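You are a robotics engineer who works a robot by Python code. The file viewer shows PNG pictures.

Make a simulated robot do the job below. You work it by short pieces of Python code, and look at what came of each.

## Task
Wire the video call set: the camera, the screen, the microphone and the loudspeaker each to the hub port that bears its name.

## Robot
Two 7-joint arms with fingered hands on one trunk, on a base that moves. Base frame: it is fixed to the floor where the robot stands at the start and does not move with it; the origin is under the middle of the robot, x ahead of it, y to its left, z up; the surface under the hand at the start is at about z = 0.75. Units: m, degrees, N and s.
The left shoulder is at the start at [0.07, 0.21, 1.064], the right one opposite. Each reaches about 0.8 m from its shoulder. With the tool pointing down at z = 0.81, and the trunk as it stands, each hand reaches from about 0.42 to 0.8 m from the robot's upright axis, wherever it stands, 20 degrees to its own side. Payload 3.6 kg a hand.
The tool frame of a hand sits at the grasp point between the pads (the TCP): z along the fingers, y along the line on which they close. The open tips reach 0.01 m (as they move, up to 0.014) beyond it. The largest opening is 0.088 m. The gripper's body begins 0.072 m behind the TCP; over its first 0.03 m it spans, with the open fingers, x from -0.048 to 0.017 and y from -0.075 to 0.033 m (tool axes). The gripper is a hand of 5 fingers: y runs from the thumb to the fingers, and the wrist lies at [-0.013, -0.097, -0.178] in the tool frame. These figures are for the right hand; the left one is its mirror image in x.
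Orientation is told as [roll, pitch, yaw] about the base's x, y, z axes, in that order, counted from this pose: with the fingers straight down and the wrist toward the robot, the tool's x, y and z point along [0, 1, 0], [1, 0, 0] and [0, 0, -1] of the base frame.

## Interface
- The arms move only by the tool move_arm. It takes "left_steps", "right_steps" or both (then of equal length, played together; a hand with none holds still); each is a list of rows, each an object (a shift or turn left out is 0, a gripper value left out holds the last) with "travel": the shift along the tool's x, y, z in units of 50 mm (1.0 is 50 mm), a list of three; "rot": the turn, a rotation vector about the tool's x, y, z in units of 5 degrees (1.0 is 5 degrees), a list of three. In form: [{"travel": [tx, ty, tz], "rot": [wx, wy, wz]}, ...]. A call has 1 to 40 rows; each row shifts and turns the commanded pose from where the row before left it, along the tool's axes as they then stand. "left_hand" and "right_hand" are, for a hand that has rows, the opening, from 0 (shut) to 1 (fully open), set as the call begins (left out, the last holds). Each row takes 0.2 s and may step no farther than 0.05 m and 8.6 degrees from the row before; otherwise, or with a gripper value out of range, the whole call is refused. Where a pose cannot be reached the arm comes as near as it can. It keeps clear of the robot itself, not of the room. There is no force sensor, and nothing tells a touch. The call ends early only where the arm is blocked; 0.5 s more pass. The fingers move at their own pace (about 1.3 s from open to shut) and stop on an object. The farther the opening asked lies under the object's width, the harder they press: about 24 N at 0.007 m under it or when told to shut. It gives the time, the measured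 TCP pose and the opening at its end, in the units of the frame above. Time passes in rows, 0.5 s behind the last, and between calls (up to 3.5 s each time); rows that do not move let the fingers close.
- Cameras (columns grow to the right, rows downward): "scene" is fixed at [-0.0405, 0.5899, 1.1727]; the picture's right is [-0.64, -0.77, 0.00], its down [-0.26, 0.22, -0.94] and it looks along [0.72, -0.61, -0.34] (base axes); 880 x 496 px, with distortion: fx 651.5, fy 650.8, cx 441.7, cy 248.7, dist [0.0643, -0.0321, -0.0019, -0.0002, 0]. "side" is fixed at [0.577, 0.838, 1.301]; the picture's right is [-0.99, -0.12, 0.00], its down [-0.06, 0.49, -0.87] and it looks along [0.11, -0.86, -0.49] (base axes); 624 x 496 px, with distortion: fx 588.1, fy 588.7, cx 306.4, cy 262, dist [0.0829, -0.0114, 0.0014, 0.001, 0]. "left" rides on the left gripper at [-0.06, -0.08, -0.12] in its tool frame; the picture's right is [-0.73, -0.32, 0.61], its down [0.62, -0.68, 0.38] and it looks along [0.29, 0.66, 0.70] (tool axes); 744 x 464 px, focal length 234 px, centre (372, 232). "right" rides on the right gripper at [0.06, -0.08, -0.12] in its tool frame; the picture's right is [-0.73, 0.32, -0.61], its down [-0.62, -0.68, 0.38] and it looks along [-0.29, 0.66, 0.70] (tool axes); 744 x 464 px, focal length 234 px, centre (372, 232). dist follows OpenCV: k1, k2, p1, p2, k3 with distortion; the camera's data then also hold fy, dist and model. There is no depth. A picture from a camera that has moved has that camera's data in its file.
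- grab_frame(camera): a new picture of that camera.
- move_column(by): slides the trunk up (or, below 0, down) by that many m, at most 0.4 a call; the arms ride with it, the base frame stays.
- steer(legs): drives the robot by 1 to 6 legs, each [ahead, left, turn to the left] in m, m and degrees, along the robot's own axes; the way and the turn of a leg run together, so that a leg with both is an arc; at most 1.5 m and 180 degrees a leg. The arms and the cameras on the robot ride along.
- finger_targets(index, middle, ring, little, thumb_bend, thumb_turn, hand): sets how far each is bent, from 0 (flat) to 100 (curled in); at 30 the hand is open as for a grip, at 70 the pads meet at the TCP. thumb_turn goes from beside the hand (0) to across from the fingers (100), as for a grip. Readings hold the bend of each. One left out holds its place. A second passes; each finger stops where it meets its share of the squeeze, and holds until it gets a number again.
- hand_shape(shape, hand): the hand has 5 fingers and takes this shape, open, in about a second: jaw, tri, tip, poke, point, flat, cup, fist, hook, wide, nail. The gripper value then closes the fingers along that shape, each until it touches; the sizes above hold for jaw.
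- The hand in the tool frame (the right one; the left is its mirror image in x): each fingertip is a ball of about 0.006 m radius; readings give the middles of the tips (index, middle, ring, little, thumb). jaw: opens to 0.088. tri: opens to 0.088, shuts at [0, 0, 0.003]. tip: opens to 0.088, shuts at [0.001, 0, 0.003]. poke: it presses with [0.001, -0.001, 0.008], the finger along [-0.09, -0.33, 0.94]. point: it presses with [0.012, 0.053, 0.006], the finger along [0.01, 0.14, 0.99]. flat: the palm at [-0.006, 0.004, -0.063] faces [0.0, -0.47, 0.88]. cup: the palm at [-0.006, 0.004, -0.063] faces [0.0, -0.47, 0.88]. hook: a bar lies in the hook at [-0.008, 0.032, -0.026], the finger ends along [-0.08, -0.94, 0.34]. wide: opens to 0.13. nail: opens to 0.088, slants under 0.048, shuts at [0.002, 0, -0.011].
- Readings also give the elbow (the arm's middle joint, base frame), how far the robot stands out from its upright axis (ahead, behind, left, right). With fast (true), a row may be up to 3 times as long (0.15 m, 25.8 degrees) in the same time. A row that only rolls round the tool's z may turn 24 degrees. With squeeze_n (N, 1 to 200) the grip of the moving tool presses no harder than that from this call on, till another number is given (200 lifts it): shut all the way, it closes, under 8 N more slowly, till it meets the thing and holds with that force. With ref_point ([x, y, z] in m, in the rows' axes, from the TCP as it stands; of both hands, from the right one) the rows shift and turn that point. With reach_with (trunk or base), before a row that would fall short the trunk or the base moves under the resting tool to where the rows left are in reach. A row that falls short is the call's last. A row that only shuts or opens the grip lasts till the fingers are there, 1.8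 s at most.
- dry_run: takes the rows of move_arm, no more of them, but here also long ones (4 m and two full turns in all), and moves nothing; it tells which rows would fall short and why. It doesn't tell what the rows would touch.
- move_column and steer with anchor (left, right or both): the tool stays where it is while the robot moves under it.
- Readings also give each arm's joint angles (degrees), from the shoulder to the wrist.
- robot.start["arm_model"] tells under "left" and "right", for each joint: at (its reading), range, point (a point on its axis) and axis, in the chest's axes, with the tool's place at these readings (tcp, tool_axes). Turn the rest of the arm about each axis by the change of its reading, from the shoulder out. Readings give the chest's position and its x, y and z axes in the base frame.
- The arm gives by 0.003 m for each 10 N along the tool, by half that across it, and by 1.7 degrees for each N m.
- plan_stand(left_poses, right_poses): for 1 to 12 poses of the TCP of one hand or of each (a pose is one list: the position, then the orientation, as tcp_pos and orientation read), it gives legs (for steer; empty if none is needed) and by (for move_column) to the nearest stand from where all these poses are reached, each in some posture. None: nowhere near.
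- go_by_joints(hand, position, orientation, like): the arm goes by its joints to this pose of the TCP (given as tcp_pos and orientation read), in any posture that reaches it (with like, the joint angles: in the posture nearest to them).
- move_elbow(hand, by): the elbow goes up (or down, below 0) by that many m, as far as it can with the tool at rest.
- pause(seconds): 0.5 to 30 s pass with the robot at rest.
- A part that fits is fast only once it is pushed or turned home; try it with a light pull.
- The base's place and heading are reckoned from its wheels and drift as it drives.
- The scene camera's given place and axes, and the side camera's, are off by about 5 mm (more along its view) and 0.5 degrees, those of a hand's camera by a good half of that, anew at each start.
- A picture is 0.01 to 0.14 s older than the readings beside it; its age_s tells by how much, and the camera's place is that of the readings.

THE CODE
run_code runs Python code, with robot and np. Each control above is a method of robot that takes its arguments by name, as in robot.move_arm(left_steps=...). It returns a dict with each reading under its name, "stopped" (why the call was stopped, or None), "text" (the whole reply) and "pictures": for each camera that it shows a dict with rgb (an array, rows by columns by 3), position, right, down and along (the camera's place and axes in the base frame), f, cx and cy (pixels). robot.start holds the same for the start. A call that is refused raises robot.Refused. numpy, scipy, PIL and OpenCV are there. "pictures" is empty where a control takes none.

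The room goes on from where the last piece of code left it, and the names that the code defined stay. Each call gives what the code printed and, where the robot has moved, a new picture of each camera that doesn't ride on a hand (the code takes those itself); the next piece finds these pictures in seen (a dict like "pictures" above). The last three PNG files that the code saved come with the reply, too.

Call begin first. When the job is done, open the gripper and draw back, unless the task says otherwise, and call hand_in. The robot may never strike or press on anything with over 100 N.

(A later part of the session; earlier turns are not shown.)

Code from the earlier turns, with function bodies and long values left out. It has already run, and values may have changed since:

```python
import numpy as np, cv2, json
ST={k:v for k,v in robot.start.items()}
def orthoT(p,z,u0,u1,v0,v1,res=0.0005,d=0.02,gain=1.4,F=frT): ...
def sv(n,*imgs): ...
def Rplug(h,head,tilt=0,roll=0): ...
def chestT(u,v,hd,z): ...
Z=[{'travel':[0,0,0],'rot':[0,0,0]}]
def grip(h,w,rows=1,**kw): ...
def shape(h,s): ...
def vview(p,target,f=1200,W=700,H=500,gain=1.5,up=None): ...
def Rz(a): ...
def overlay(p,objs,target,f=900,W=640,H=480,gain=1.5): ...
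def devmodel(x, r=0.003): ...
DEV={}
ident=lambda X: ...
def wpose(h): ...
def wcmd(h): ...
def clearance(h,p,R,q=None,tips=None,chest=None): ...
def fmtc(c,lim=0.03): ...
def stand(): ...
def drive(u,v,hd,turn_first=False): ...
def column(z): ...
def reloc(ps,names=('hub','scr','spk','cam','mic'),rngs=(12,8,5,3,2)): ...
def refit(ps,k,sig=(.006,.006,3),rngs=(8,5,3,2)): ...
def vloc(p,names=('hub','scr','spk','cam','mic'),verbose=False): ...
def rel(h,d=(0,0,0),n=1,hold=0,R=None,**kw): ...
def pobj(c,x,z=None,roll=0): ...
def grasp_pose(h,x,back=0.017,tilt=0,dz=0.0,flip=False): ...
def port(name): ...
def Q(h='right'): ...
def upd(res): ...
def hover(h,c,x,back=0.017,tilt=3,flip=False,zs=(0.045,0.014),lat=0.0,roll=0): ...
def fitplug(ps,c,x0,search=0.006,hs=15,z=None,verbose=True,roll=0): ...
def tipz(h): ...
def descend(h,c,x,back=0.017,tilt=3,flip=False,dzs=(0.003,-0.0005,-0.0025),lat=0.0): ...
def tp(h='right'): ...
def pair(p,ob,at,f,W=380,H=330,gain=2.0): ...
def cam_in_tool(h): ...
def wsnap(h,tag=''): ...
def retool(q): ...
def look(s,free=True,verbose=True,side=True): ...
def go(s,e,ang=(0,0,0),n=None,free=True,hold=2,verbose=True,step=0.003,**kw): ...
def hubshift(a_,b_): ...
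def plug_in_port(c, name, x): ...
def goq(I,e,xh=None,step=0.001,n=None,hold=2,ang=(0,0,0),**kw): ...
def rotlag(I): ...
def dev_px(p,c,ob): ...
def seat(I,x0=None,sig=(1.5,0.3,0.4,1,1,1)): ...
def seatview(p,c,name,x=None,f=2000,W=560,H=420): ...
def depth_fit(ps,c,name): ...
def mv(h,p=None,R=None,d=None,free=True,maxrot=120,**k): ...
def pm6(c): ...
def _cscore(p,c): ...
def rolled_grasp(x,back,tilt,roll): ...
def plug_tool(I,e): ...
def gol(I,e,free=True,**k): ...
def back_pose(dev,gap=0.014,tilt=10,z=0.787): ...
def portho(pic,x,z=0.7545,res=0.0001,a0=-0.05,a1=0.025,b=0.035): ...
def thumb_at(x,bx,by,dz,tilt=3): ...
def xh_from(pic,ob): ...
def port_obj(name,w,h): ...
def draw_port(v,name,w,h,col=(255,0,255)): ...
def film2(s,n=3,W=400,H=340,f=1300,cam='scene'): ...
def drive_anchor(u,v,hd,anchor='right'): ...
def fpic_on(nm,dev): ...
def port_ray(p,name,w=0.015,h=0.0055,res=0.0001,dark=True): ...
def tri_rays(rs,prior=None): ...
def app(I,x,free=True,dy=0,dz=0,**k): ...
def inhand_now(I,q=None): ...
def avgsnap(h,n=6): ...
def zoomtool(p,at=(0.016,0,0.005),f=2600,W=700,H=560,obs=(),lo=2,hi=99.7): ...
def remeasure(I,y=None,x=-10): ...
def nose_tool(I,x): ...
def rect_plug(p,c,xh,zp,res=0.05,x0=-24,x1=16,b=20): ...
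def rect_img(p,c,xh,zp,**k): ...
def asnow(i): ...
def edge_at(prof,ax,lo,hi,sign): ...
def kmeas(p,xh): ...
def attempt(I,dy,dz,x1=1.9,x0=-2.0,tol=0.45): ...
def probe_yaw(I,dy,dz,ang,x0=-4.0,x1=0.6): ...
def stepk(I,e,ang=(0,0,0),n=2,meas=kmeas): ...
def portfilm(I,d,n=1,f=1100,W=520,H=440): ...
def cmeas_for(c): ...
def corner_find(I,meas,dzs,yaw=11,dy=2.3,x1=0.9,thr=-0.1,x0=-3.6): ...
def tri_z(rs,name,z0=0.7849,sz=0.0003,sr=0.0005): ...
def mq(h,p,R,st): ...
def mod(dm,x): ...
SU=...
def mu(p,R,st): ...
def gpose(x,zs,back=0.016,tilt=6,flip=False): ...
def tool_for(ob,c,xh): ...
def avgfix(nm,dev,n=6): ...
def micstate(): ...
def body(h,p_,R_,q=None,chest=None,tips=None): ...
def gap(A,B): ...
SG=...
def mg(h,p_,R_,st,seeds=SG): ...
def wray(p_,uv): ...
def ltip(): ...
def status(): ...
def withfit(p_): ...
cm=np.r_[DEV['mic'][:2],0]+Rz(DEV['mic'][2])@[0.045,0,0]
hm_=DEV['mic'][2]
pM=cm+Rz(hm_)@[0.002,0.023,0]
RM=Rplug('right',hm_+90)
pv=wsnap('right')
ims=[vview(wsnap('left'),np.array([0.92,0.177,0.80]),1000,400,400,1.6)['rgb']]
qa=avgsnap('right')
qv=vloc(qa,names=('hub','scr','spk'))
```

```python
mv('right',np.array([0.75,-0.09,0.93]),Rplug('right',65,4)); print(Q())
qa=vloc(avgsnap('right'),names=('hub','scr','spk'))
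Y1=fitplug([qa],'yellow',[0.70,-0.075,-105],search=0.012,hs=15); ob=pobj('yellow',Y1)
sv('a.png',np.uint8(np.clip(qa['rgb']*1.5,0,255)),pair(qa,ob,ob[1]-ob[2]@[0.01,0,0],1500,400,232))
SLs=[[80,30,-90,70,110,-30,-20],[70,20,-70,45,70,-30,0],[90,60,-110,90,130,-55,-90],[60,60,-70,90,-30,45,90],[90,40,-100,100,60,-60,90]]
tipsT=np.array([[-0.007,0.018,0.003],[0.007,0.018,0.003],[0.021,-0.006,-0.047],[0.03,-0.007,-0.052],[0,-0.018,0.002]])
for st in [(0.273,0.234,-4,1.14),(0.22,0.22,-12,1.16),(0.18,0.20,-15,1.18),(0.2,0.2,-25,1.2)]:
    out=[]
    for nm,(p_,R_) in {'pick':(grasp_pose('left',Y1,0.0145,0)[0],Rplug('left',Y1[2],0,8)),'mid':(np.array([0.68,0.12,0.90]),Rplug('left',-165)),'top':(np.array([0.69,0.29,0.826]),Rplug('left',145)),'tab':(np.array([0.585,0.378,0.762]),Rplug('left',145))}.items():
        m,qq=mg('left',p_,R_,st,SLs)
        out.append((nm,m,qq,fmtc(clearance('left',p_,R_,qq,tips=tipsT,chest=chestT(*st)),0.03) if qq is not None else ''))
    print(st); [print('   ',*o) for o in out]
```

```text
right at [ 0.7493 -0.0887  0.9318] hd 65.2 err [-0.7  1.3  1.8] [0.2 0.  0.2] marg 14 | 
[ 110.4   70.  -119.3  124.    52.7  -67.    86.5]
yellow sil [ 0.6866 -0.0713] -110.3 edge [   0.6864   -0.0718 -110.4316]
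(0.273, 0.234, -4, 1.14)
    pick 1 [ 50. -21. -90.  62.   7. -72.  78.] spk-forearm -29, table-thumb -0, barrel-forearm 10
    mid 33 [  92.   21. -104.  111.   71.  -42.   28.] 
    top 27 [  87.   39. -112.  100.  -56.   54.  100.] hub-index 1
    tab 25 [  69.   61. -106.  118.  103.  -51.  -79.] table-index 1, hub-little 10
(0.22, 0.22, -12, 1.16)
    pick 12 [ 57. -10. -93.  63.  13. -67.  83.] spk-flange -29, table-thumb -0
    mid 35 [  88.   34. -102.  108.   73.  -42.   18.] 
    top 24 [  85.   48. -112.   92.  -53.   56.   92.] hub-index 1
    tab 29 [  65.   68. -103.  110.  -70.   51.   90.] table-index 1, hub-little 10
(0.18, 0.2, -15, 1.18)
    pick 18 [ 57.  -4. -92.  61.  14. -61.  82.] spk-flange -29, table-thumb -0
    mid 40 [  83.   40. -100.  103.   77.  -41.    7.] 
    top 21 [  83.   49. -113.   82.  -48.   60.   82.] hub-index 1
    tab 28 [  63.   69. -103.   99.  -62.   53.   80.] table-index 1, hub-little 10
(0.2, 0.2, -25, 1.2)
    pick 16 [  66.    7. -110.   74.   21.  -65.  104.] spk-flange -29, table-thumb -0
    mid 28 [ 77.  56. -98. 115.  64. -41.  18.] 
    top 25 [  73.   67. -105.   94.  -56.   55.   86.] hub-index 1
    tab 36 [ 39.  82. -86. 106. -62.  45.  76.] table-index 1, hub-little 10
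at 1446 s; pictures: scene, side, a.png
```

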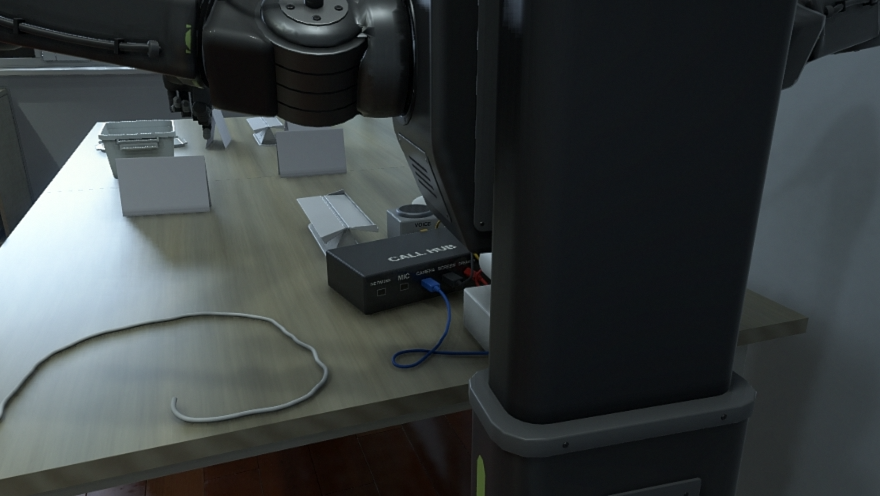

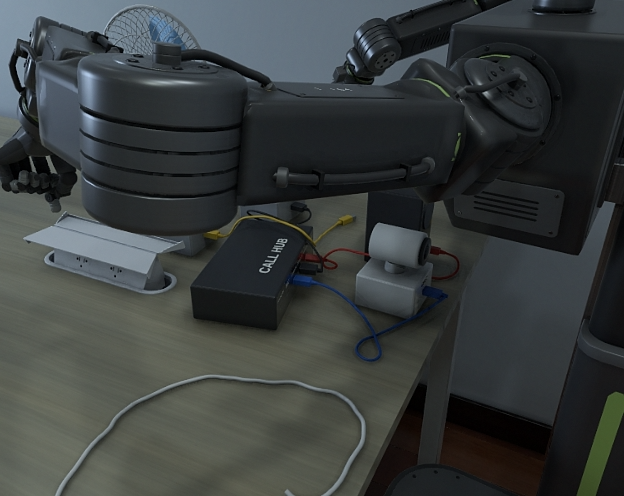

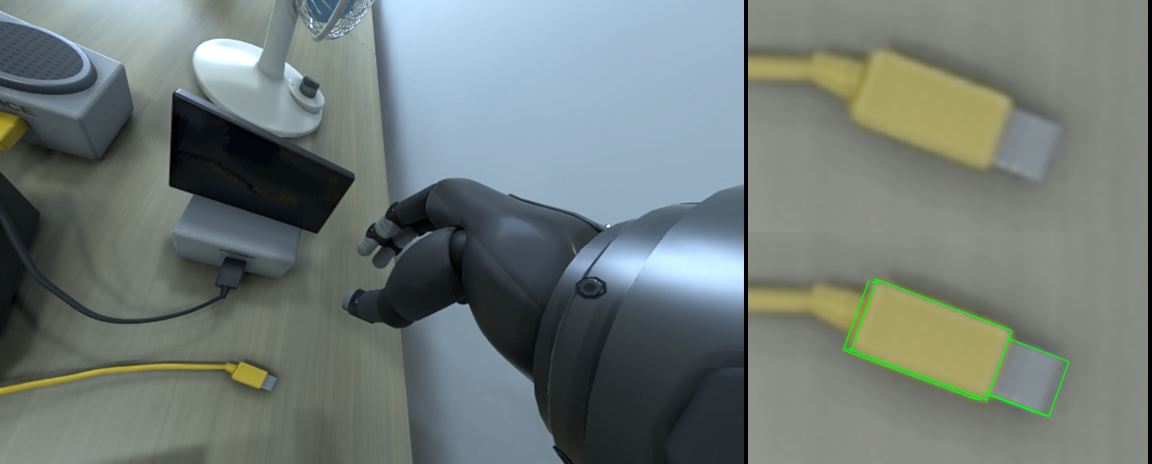

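```python
import inspect
a=robot.grab_frame(camera='side'); b=robot.grab_frame(camera='scene'); c=robot.grab_frame(camera='right')
sv('a.png', a['pictures']['side']['rgb']); sv('b.png', b['pictures']['scene']['rgb']); sv('c.png', c['pictures']['right']['rgb'])
print(stand(), wpose('right'), wpose('left'), Q('right'), Q('left'))
```

```text
[ 0.273   0.2342 -3.7301] (array([ 0.7493, -0.0887,  0.9318]), array([[ 0.4189,  0.9076,  0.0292],
       [ 0.9051, -0.4199,  0.0672],
       [ 0.0732, -0.0017, -0.9973]])) (array([0.82  , 0.5383, 1.0006]), array([[ 0.0911,  0.9958, -0.0036],
       [ 0.9958, -0.0912, -0.0014],
       [-0.0017, -0.0035, -1.    ]])) [ 110.4   70.  -119.3  124.    52.7  -67.    86.5] [ 124.2   73.  -122.1  111.1   76.   -57.5   40.8]
at 1446 s; pictures: a.png, b.png, c.png
```

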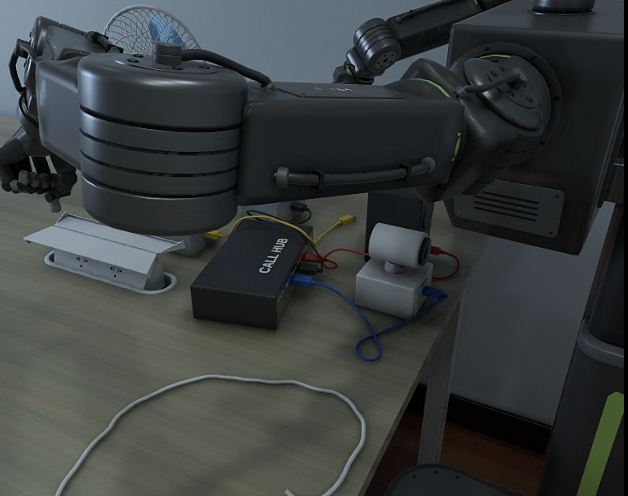

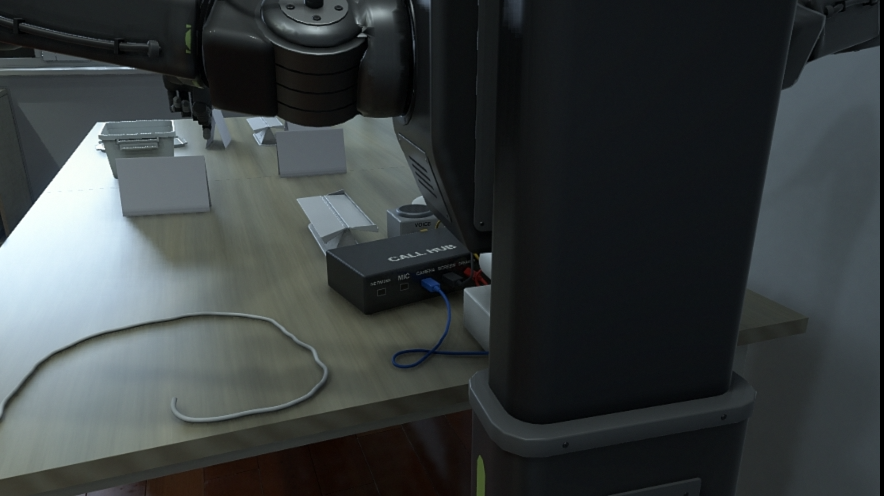

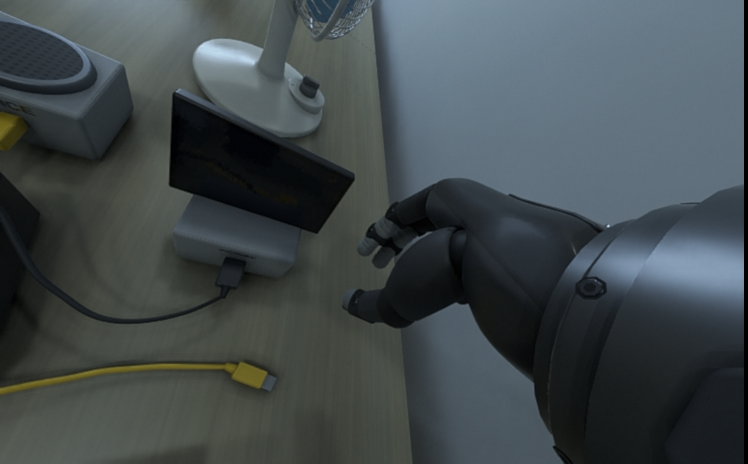

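```python
for tilt in (0,6,11,16):
    gp,gR=grasp_pose('right',Y1,0.0145,tilt,flip=True)
    print(tilt, gp, fmtc(clearance('right',gp,gR),0.04))
gp,gR=grasp_pose('right',Y1,0.0145,11,flip=True)
for st in [(0.25,0.45,5,1.16),(0.25,0.50,0,1.16),(0.22,0.50,5,1.18),(0.25,0.55,0,1.16),(0.2,0.55,0,1.18),(0.25,0.60,-5,1.16)]:
    print(st,'pick',mu(gp,gR,st))
    for nm,p_,hd in [('mid',[0.68,0.02,0.88],30),('mid2',[0.68,0.12,0.88],20),('top',[0.70,0.24,0.86],20),('top',[0.70,0.24,0.86],0)]:
        print('    ',nm,hd,mu(np.array(p_),Rplug('right',hd,11),st))
```

```text
0 [ 0.6914 -0.0582  0.762 ] table-index -0, spk-flange 4
6 [ 0.6913 -0.0585  0.762 ] table-middle 1, spk-hcam 12
11 [ 0.6912 -0.0588  0.762 ] table-middle -0, spk-hcam 7
16 [ 0.6912 -0.059   0.762 ] table-middle -1, spk-hcam 3
(0.25, 0.45, 5, 1.16) pick (52, array([ 15.,  91., -62.,  91.,  39.,  -9.,  77.]))
     mid 30 (16, array([  5., 101., -35., 126.,  37., -64., 125.]))
     mid2 20 (-7, array([ 110.,   73., -137.,  133.,   43.,  -89.,  146.]))
     top 20 (-3, array([ 109.,   38., -140.,  126.,   59.,  -84.,  172.]))
     top 0 (-11, array([ 103.,   37., -132.,  119.,   71.,  -92.,  182.]))
(0.25, 0.5, 0, 1.16) pick (63, array([ 26.,  83., -63.,  79.,  92., -15.,  17.]))
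     mid 30 (17, array([ 23.,  93., -46., 117.,  40., -63., 109.]))
     mid2 20 (-2, array([ 105.,   75., -130.,  127.,   41.,  -84.,  136.]))
     top 20 (-1, array([ 108.,   42., -139.,  124.,   54.,  -82.,  164.]))
     top 0 (-5, array([ 109.,   34., -141.,  117.,   71.,  -83.,  178.]))
(0.22, 0.5, 5, 1.18) pick (58, array([ 15.,  81., -54.,  71., 105., -13.,   4.]))
     mid 30 (22, array([ 18.,  95., -46., 113.,  39., -58., 113.]))
     mid2 20 (0, array([  97.,   79., -124.,  122.,   39.,  -82.,  135.]))
     top 20 (-1, array([ 103.,   49., -137.,  120.,   51.,  -82.,  161.]))
     top 0 (-3, array([ 105.,   40., -140.,  113.,   68.,  -84.,  175.]))
(0.25, 0.55, 0, 1.16) pick (56, array([  8.,  76., -34.,  65., 108., -25., -11.]))
     mid 30 (27, array([ 15.,  97., -41., 110.,  44., -53., 105.]))
     mid2 20 (1, array([  96.,   84., -118.,  123.,   39.,  -79.,  125.]))
     top 20 (-1, array([ 107.,   54., -138.,  124.,   48.,  -82.,  154.]))
     top 0 (-2, array([ 110.,   44., -141.,  118.,   65.,  -84.,  171.]))
(0.2, 0.55, 0, 1.18) pick (45, array([ 30.,  65., -48.,  47., 107., -30., -18.]))
     mid 30 (25, array([ 73.,  84., -95.,  99.,  44., -56.,  99.]))
     mid2 20 (6, array([  95.,   73., -120.,  111.,   42.,  -74.,  127.]))
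     top 20 (3, array([ 101.,   49., -133.,  111.,   49.,  -78.,  149.]))
     top 0 (0, array([ 104.,   39., -138.,  104.,   66.,  -80.,  165.]))
(0.25, 0.6, -5, 1.16) pick (39, array([ 34.,  63., -44.,  41., 109., -38., -29.]))
     mid 30 (28, array([ 71.,  87., -90.,  98.,  48., -53.,  89.]))
     mid2 20 (8, array([  93.,   80., -115.,  114.,   41.,  -73.,  118.]))
     top 20 (2, array([ 104.,   57., -133.,  119.,   45.,  -79.,  144.]))
     top 0 (0, array([ 108.,   45., -139.,  113.,   61.,  -81.,  162.]))
at 1446 s; pictures: none, as the robot has not moved
```

```python
gp,gR=grasp_pose('right',Y1,0.0145,4,flip=True); print(fmtc(clearance('right',gp,gR),0.04))
for st in [(0.115,0.42,0,1.16),(0.115,0.42,10,1.16),(0.115,0.38,15,1.18),(0.115,0.42,15,1.18),(0.115,0.45,15,1.16)]:
    print(st,'pick',mu(gp,gR,st),' carry',mu(np.array([0.66,-0.02,0.92]),Rplug('right',40,4),st),mu(np.array([0.66,-0.02,0.92]),Rplug('right',20,4),st))
for st in [(0.105,0.847,15,1.22),(0.105,0.847,15,1.16),(0.105,0.847,0,1.18),(0.105,0.90,5,1.18)]:
    print(st)
    for hd in (10,0,-10,-20):
        print('   set',hd,mu(np.array([0.615,0.41,0.762]),Rplug('right',hd,4),st),' repick',mg('right',np.array([0.615,0.41,0.762]),Rplug('right',hd+180,6),st,SG+SU))
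    pt,hd=port('MIC'); 
    for back,t in ((0.035,6),(0.017,11)):
        print('   ins',mu(pt-Rz(hd)@[back,0,-0.0045],Rplug('right',hd,t),st))
```

```text
table-index 0, spk-flange 12
(0.115, 0.42, 0, 1.16) pick (50, array([ 58.,  61., -84.,  67.,  59., -31.,  46.]))  carry (13, array([ 102.,   69., -116.,   98.,   53.,  -67.,   93.])) (6, array([ 110.,   60., -129.,   94.,   60.,  -75.,  113.]))
(0.115, 0.42, 10, 1.16) pick (54, array([ 46.,  76., -78.,  74.,  57., -26.,  54.]))  carry (10, array([  90.,   87., -102.,  105.,   49.,  -71.,   89.])) (0, array([ 107.,   80., -121.,  102.,   53.,  -82.,  110.]))
(0.115, 0.38, 15, 1.18) pick (55, array([ 39.,  80., -78.,  80.,  42., -25.,  75.]))  carry (10, array([ 24.,  93., -41., 111.,  47., -70.,  99.])) (-3, array([ 103.,   85., -119.,  108.,   50.,  -85.,  116.]))
(0.115, 0.42, 15, 1.18) pick (61, array([ 38.,  80., -77.,  73.,  54., -20.,  61.]))  carry (24, array([  1., 102., -28., 107.,  52., -57., 101.])) (0, array([  94.,   89., -109.,  104.,   49.,  -81.,  110.]))
(0.115, 0.45, 15, 1.16) pick (62, array([ 37.,  83., -75.,  70.,  70., -19.,  44.]))  carry (33, array([ -2., 111., -30., 104.,  59., -47., 100.])) (3, array([ 22.,  93., -36., 101.,  52., -78., 105.]))
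(0.105, 0.847, 15, 1.22)
   set 10 (16, array([  58.,   72., -105.,   86.,   41.,  -64.,  140.]))  repick (-99, None)
   set 0 (13, array([  64.,   69., -111.,   83.,   49.,  -68.,  145.]))  repick (-99, None)
   set -10 (11, array([  68.,   66., -116.,   79.,   57.,  -70.,  150.]))  repick (-99, None)
   set -20 (9, array([  71.,   63., -120.,   74.,   66.,  -71.,  155.]))  repick (10, array([ 42.,  62., -82.,  28., -29.,  71.,  67.]))
   ins (35, array([ 42.,  82., -87.,  73.,  45., -45., 120.]))
   ins (38, array([ 36.,  81., -81.,  72.,  42., -42., 124.]))
(0.105, 0.847, 15, 1.16)
   set 10 (10, array([  73.,   79., -113.,   96.,   44.,  -70.,  136.]))  repick (-8, array([  59.,   59., -101.,   23.,  145.,  -90., -131.]))
   set 0 (7, array([  78.,   76., -119.,   93.,   51.,  -74.,  142.]))  repick (-1, array([  56.,   65.,  -93.,   33.,  144.,  -83., -121.]))
   set -10 (4, array([  83.,   73., -124.,   89.,   58.,  -76.,  149.]))  repick (8, array([  65.,   69., -111.,   42.,  -22.,   73.,   64.]))
   set -20 (3, array([  85.,   69., -128.,   85.,   67.,  -78.,  154.]))  repick (16, array([  61.,   74., -104.,   49.,  -23.,   65.,   72.]))
   ins (29, array([ 22.,  90., -60.,  82.,  48., -51., 115.]))
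   ins (33, array([ 49.,  89., -88.,  81.,  45., -48., 119.]))
(0.105, 0.847, 0, 1.18)
   set 10 (12, array([  78.,   53., -120.,   83.,   49.,  -68.,  134.]))  repick (-99, None)
   set 0 (10, array([  81.,   49., -124.,   79.,   57.,  -71.,  141.]))  repick (-99, None)
   set -10 (8, array([  82.,   45., -127.,   74.,   65.,  -73.,  146.]))  repick (-99, None)
   set -20 (6, array([  83.,   41., -130.,   68.,   74.,  -74.,  150.]))  repick (6, array([  65.,   43., -112.,   21.,  -21.,   75.,   70.]))
   ins (25, array([  69.,   66., -103.,   71.,   47.,  -56.,  110.]))
   ins (28, array([ 66.,  65., -98.,  70.,  44., -52., 113.]))
(0.105, 0.9, 5, 1.18)
   set 10 (16, array([  71.,   66., -111.,   81.,   46.,  -64.,  127.]))  repick (-99, None)
   set 0 (13, array([  75.,   62., -117.,   77.,   53.,  -67.,  134.]))  repick (-99, None)
   set -10 (11, array([  78.,   58., -121.,   73.,   61.,  -70.,  139.]))  repick (-99, None)
   set -20 (8, array([  80.,   54., -125.,   67.,   70.,  -72.,  144.]))  repick (-99, None)
   ins (33, array([ 60.,  73., -93.,  62.,  51., -48., 101.]))
   ins (36, array([ 57.,  72., -90.,  61.,  50., -44., 104.]))
at 1446 s; pictures: none, as the robot has not moved
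```

```python
print({k:v for k,v in robot.start.items() if k.startswith('left') and 'finger' not in k})
print(ST['chest position'], [ (k,v) for k,v in ST.items() if 'stands' in k or 'elbow' in k])
mv('right',[0.76,-0.05,0.97],Rplug('right',75,0))
print(Q('right'))
```

```text
{'left_tcp_pos': [0.4518, 0.3452, 1.0734], 'left_orientation': [-0.2, 0.0, -0.1], 'left_gripper_width': 0.0876, 'left_shape': 'jaw', 'left_bend': [30.0, 30.0, 30.0, 30.0, 30.0, 97.0], 'left_joint angles': [0.8, 114.0, 20.8, 115.3, 100.8, -66.2, 34.7], 'left_elbow': [0.0928, 0.4875, 1.1981]}
[0.331, 0.1321, 1.1381] [('left_elbow', [0.6939, 0.5108, 1.1897]), ('right_elbow', [0.2955, -0.3941, 1.1707]), ('stands out', [0.562, 0.267, 0.568, 0.562])]
right at [ 0.7589 -0.0496  0.9672] hd 74.9 err [-1.1  0.4 -2.8] [-0.1  0.1 -0.1] marg 12 | 
[ 115.1   63.  -117.6  123.5   59.8  -69.2   79. ]
at 1448 s; pictures: scene, side
```

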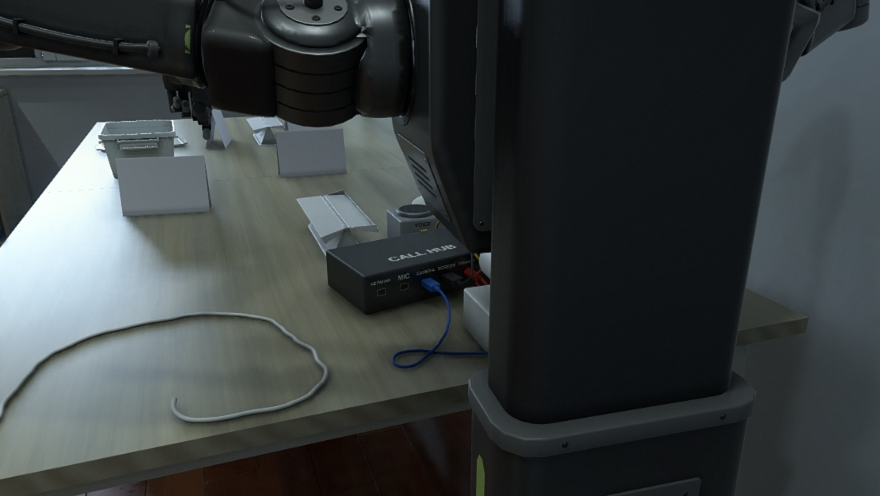

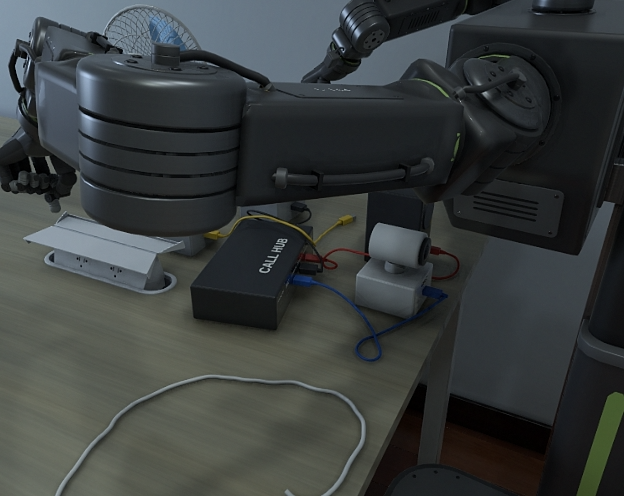

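```python
mv('left',[0.77,0.56,1.08]); print(Q('left'))
drive(0.115,0.24,-3.7)
drive(0.115,0.42,10)
print(wpose('right')[0],wpose('left')[0],ST['chest position'])
p=wsnap('right'); sv('a.png',p['rgb'])
```

```text
left at [0.7688 0.5579 1.0795] hd -95.2 err [-1.2 -2.1 -0.5] [-0.   0.1 -0.2] marg 8 | 
[ 133.5   81.6 -113.9  116.9   83.7  -73.5   34.6]
stand [ 0.1148  0.2436 -4.0301] t 1451.3
stand [0.1191 0.4241 9.7699] t 1453.8
[0.6574 0.2603 0.9665] [0.5234 0.8545 1.078 ] [0.2551, 0.3649, 1.1386]
at 1454 s; pictures: scene, side, a.png
```

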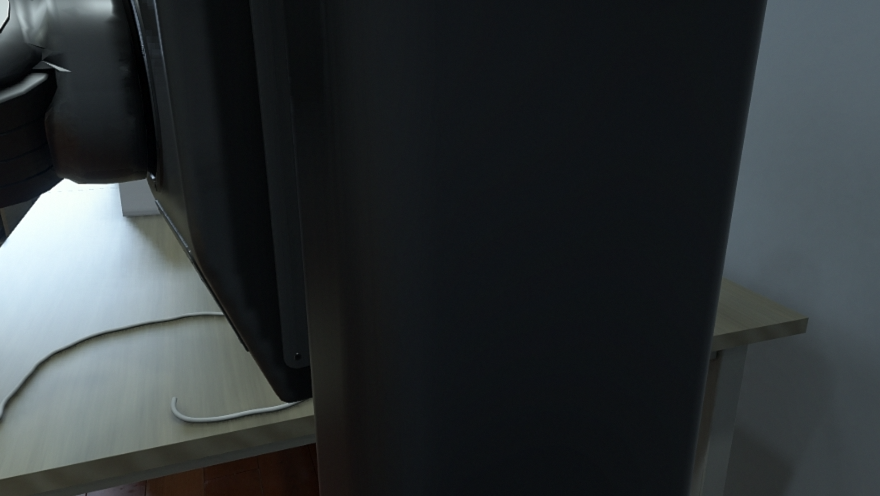

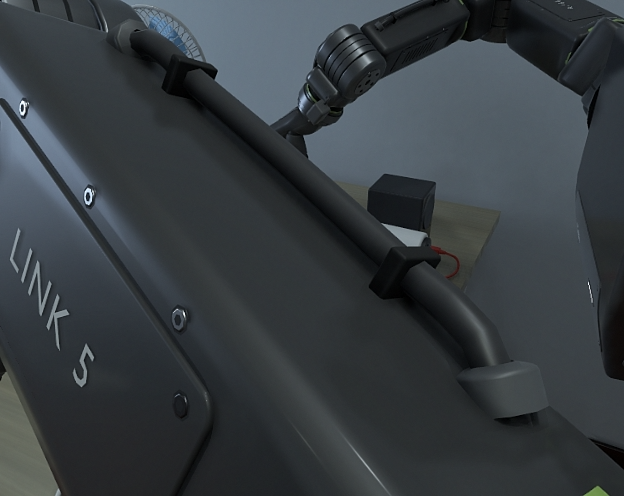

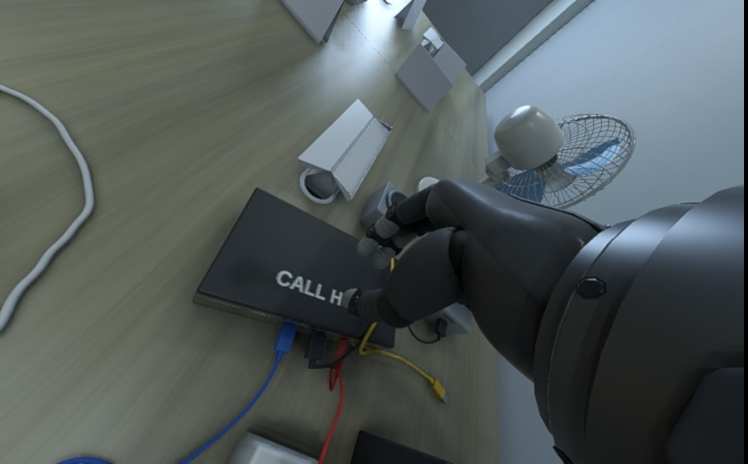

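```python
ps=reloc([p],names=('hub','spk','cam','mic'))
column(1.17)
mv('right',[0.72,0.06,0.95],Rplug('right',70,0)); p1=wsnap('right')
mv('right',[0.71,-0.04,0.90],Rplug('right',68,2)); p2=wsnap('right')
ps=reloc([p1,p2])
print(Q('right'))
sv('a.png',p1['rgb'],p2['rgb'])
sv('b.png',orthoT(ps[0],0.758,0.5,0.9,-0.15,0.35,res=0.0006,F=ident))
```

```text
locate mm [ 0.86  5.04 -0.  ] deg [-0.    0.    0.34] n 131 med 0.26 text [-0.08  0.04  0.06  0.01 -0.02 -0.01  0.02 -0.04]
stand [ 0.1186  0.426  10.1123]
chest [0.2565, 0.3655, 1.1686] [-0.705, 0.235]
right at [0.7179 0.0611 0.951 ] hd 69.9 err [-2.1  1.1  1. ] [ 0.1 -0.3 -0.1] marg 23 | 
right at [ 0.7117 -0.038   0.8995] hd 68.1 err [ 1.7  2.  -0.5] [0.2 0.2 0.1] marg 27 | 
locate mm [ 0.98 -0.05  0.  ] deg [ 0.   -0.    0.21] n 382 med 0.42 text [-0.03 -0.01 -0.    0.07  0.17  0.1 ]
stand [ 0.1188  0.4241 10.3234]
[ 102.1   83.8 -119.9   87.6   64.3  -43.3   51.4]
at 1460 s; pictures: scene, side, a.png, b.png
```

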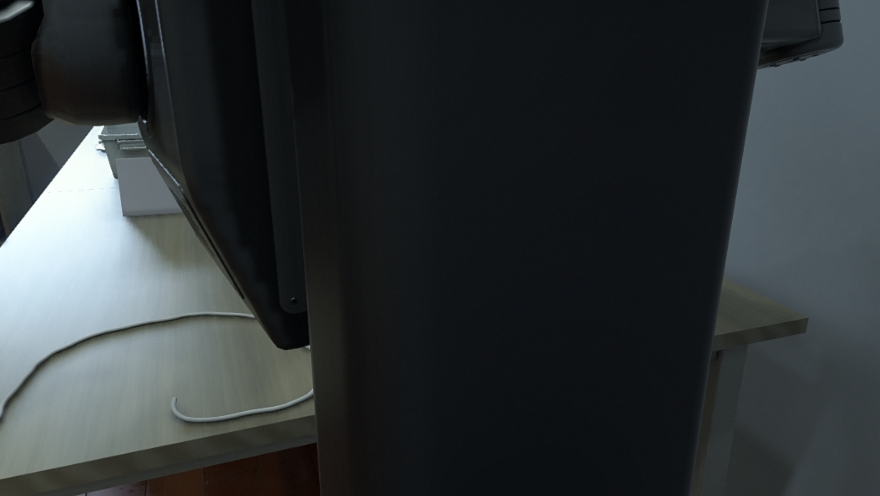

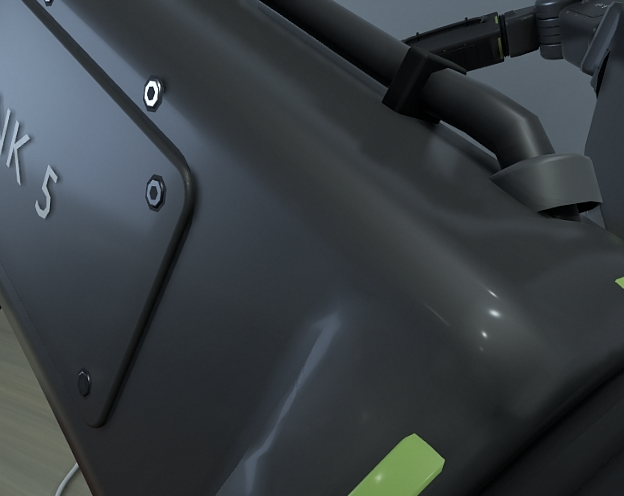

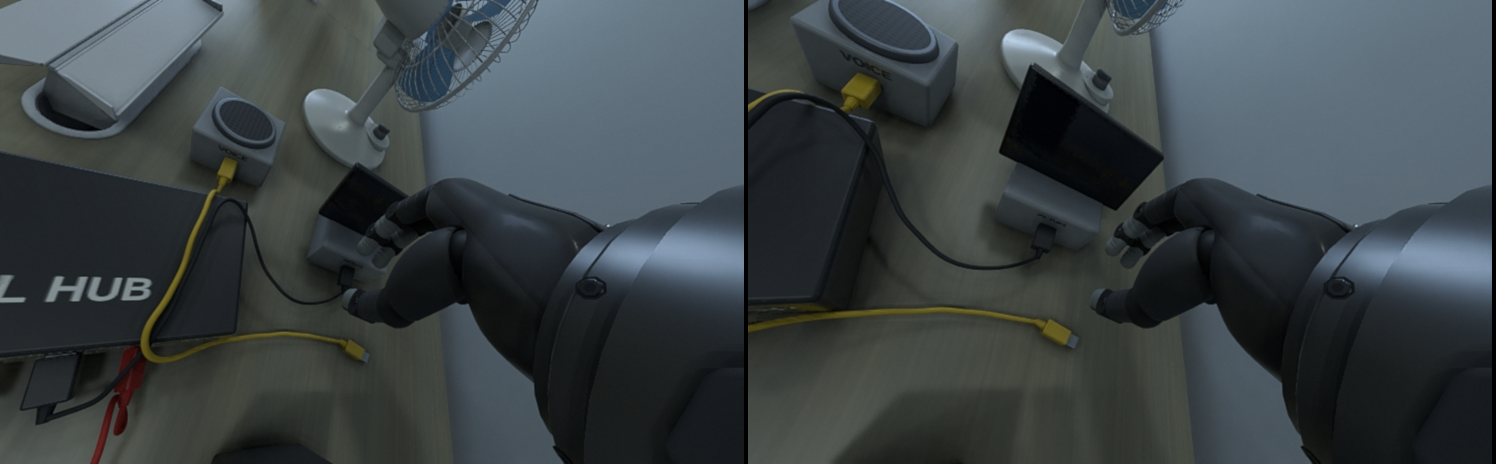

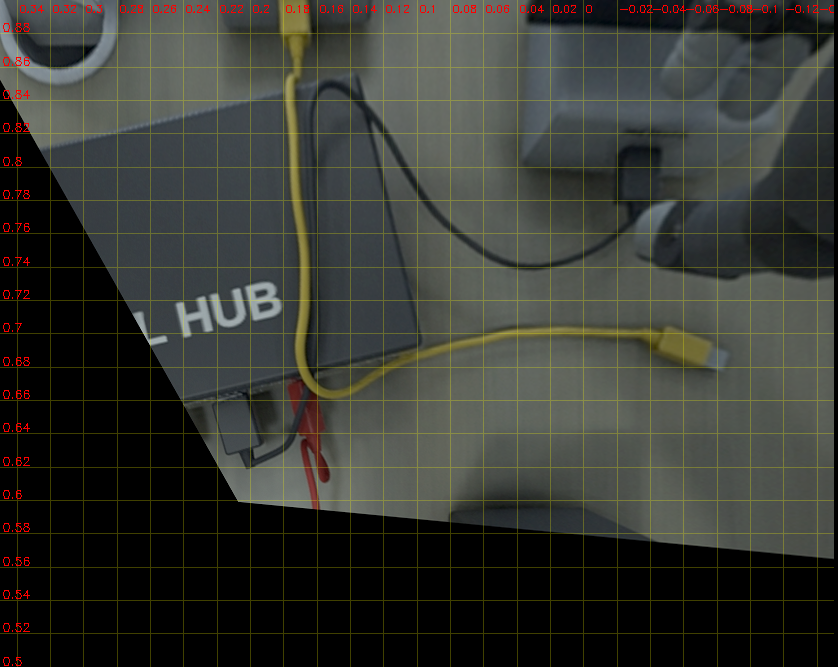

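```python
x=fitplug([ps[1]],'yellow',Y1,search=0.003,hs=0)
x,pic=hover('right','yellow',x,back=0.0145,tilt=4,flip=True,zs=(0.06,0.018))
print(tp(),Q('right'))
sv('a.png',pic['rgb'])
```

```text
yellow sil [ 0.688  -0.0713] -109.8 edge [   0.6878   -0.072  -110.0399]
right at [ 0.6931 -0.0578  0.8218] hd 69.9 err [ 0.4  0.7 -0.2] [-0.1  0.1 -0. ] marg 23 | 
yellow sil [ 0.6879 -0.0711] -110.0 edge [   0.6878   -0.0719 -110.2628]
right at [ 0.6937 -0.0593  0.7817] hd 69.9 err [ 0.9 -0.8  1.7] [-0.1  0.1  0.2] marg 23 | spk-hcam 18
yellow sil [ 0.6877 -0.0709] -110.3 edge [   0.688    -0.0719 -109.7329]
([[6.8, 19.0, 4.1], [-7.6, 18.7, 2.7], [-1.1, -19.2, 3.0]], 0.0241) [  83.2   77.4 -124.4   76.    59.4  -18.9   62.4]
at 1463 s; pictures: scene, side, a.png
```

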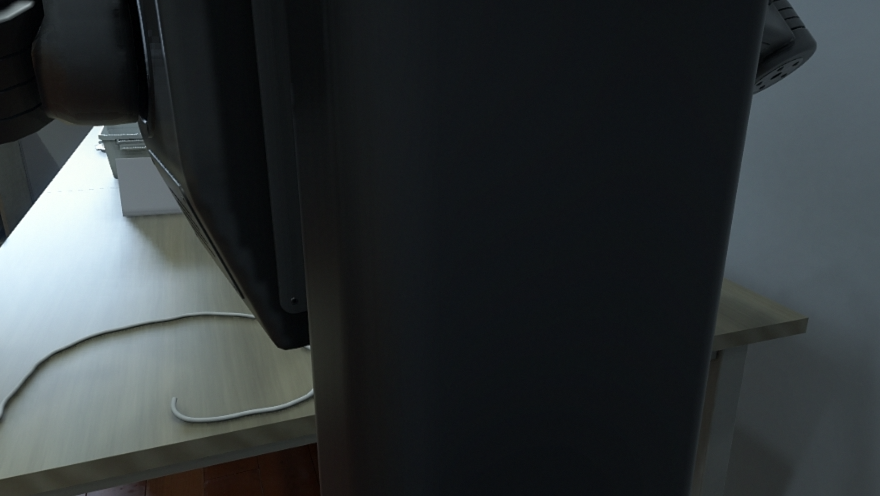

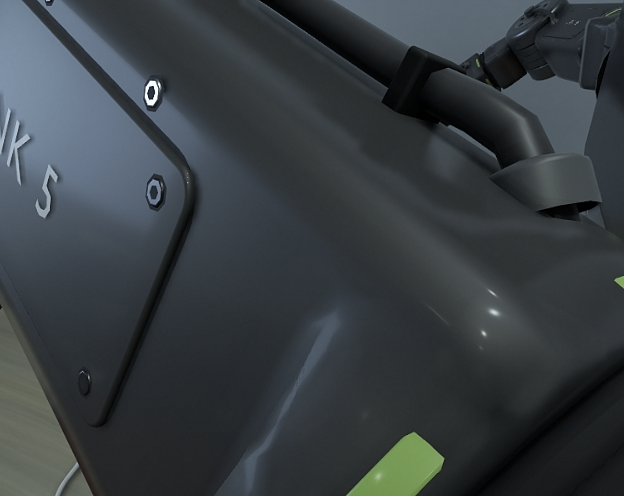

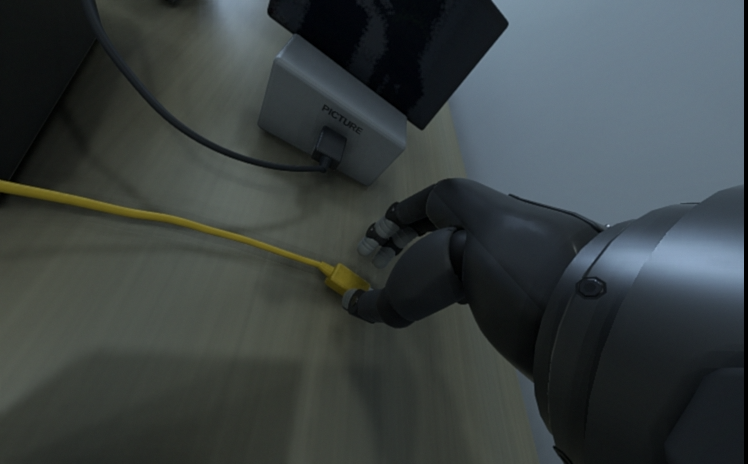

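```python
Y1=x.copy()
descend('right','yellow',x,back=0.0145,tilt=4,flip=True,dzs=(0.006,0.002))
pic=wsnap('right'); print(wpose('right')[0], grasp_pose('right',x,0.0145,4,flip=True)[0])
sv('a.png',cv2.resize(pic['rgb'][200:360,280:480],None,fx=4,fy=4,interpolation=cv2.INTER_CUBIC))
```

```text
right at [ 0.6927 -0.0593  0.7674] hd 70.2 err [-0.1 -0.8 -0.6] [ 0.1 -0.1 -0. ] marg 23 | table-index 6, spk-forearm 13
   tip heights [11.8 12.2 12.3]
right at [ 0.6924 -0.0571  0.7643] hd 70.2 err [-0.4  1.3  0.3] [ 0.1 -0.1 -0. ] marg 24 | table-index 3, spk-forearm 10
   tip heights [8.7 9.1 9.2]
[ 0.6924 -0.0571  0.7643] [ 0.6928 -0.0584  0.762 ]
at 1465 s; pictures: scene, side, a.png
```

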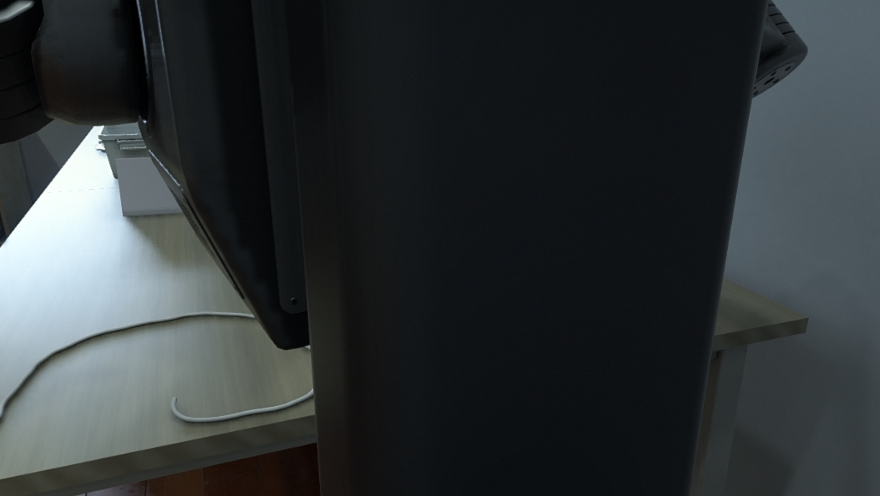

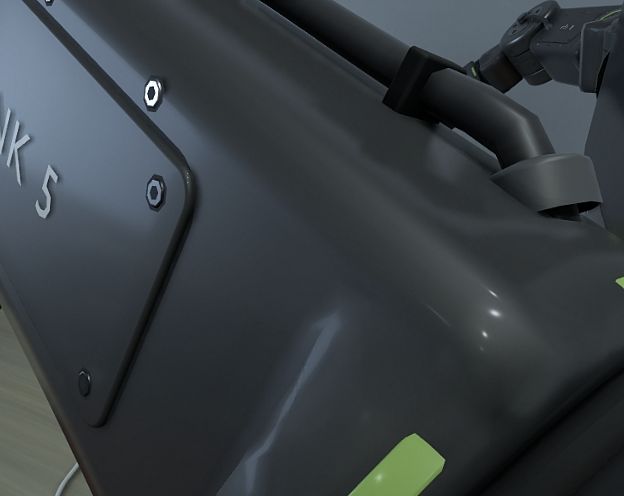

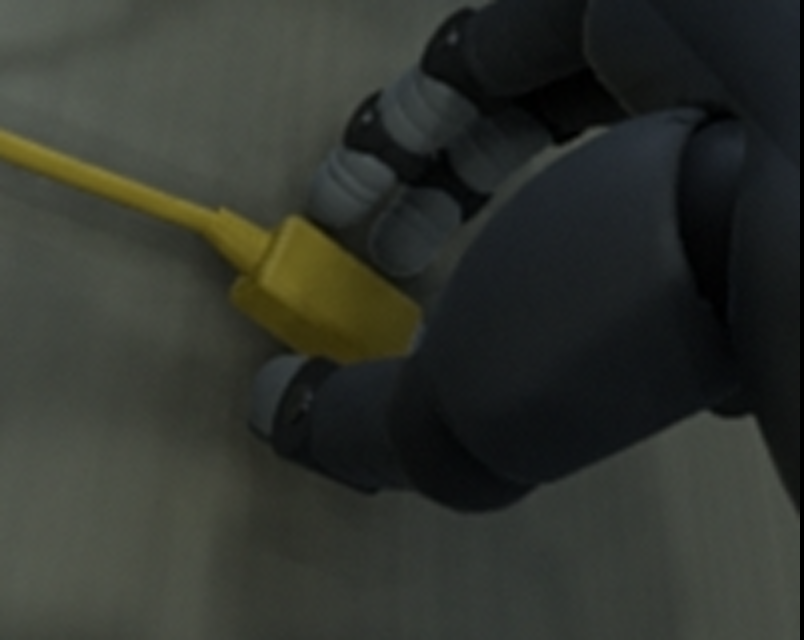

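```python
rel('right',[0,-0.0005,-0.002],hold=2); print(tipz('right').round(1))
grip('right',0,squeeze_n=14)
pic=wsnap('right')
rel('right',[0,0,0.02],n=4,hold=1); pic2=wsnap('right'); print(tp())
cr=lambda p:cv2.resize(p['rgb'][200:360,280:480],None,fx=4,fy=4,interpolation=cv2.INTER_CUBIC)
sv('a.png',cr(pic),cr(pic2))
```

```text
[7.  7.4 7.5]
right width 0.0095 bend [66.0, 66.0, 97.0, 98.0, 65.0, 100.0] 
   tips mm [[8.4, 10.6, 4.0], [-7.1, 11.0, 3.4], [-20.8, -5.7, -48.9], [-30.3, -7.3, -54.0], [0.2, -12.2, 1.9]]
([[8.4, 10.6, 4.0], [-7.1, 11.0, 3.4], [0.2, -12.2, 1.9]], 0.0095)
at 1469 s; pictures: scene, side, a.png
```

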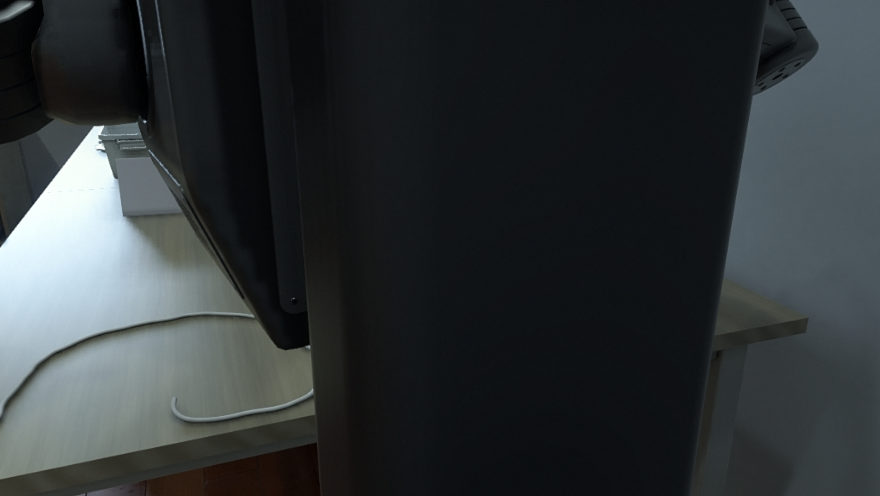

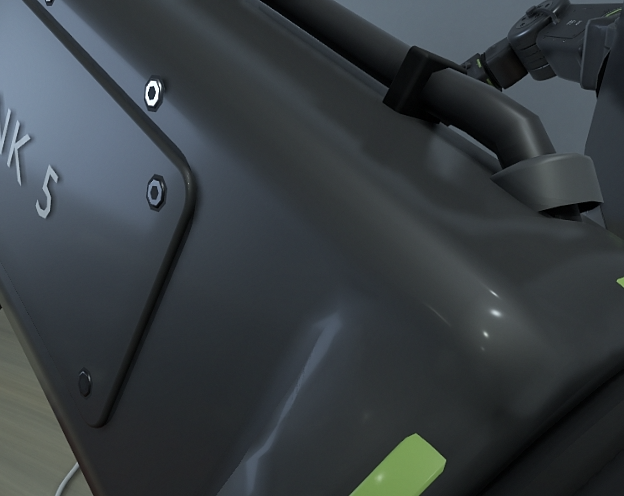

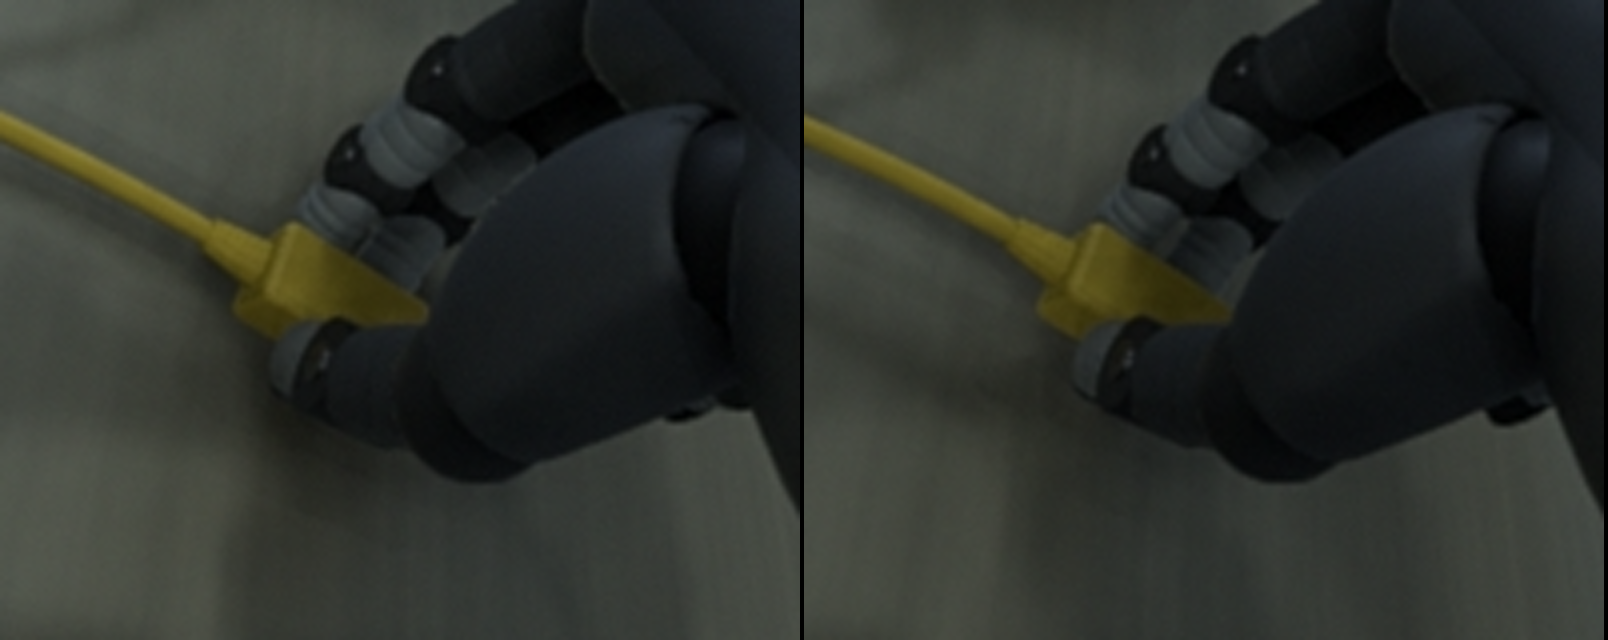

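```python
mv('right',[0.69,-0.03,0.86],Rplug('right',62,4),step=0.012); p1=wsnap('right')
mv('right',[0.665,0.02,0.92],Rplug('right',45,4),step=0.012); p2=wsnap('right')
print(Q('right'),tp())
sv('a.png',p1['rgb'],p2['rgb'])
```

```text
right at [ 0.6898 -0.0282  0.8592] hd 62.2 err [-0.2  1.8 -0.8] [ 0.1 -0.   0.2] marg 32 | 
right at [0.666  0.0207 0.9207] hd 45.0 err [1.  0.7 0.7] [ 0.1 -0.2  0. ] marg 11 | 
[  94.7   86.8 -108.   109.7   47.4  -69.7   91.3] ([[8.4, 10.6, 4.0], [-6.6, 10.8, 3.0], [0.5, -11.8, 2.1]], 0.0094)
at 1473 s; pictures: scene, side, a.png
```

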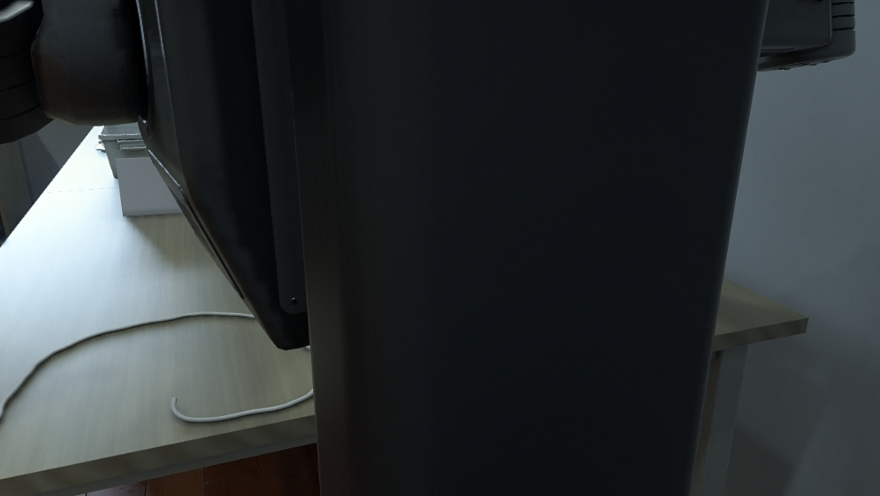

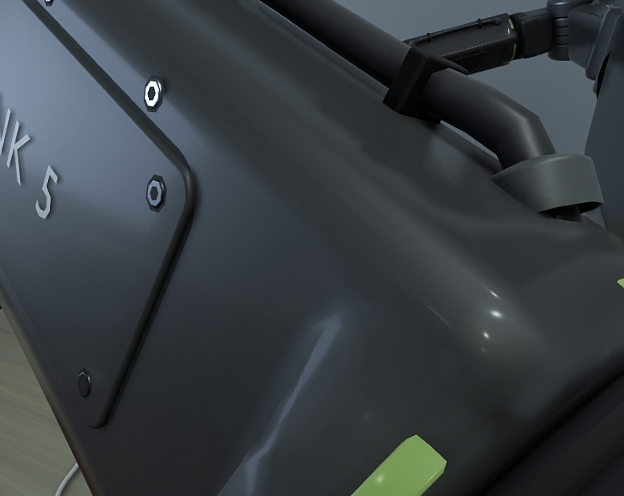

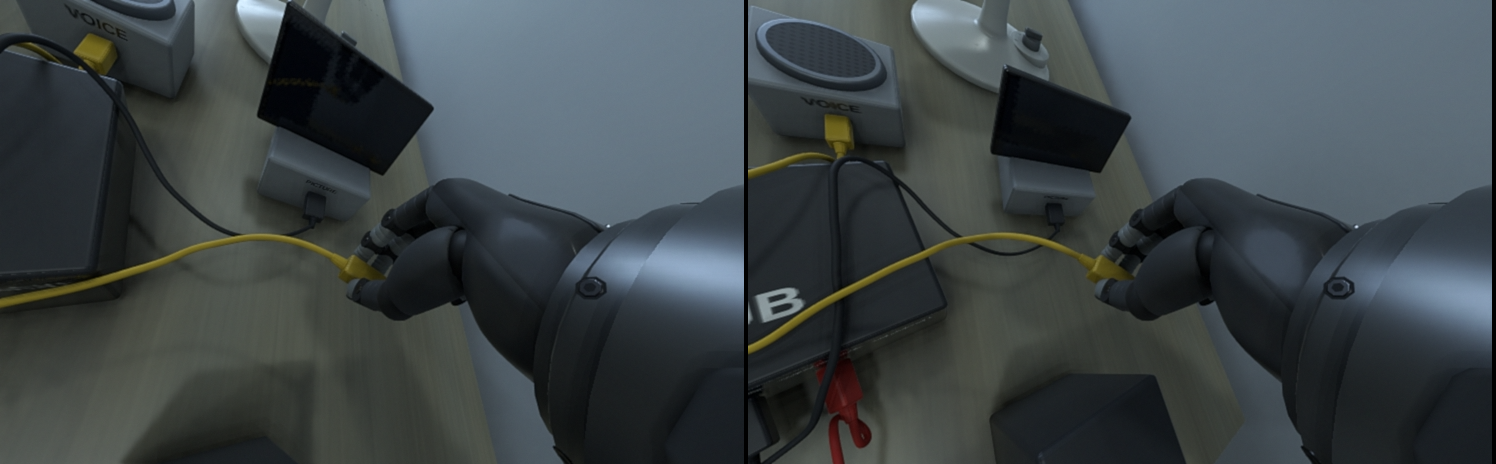

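```python
column(1.24)
drive(0.105,0.62,10.3)
p1=wsnap('right'); print(wpose('right')[0],tp())
sv('a.png',p1['rgb'])
```

```text
chest [0.2549, 0.3639, 1.2386] [-0.777, 0.163]
stand [ 0.1035  0.6134 10.1234] t 1476.6
[0.6508 0.2074 0.9923] ([[8.4, 10.6, 4.0], [-6.6, 10.8, 3.0], [0.5, -11.8, 2.1]], 0.0094)
at 1477 s; pictures: scene, side, a.png
```

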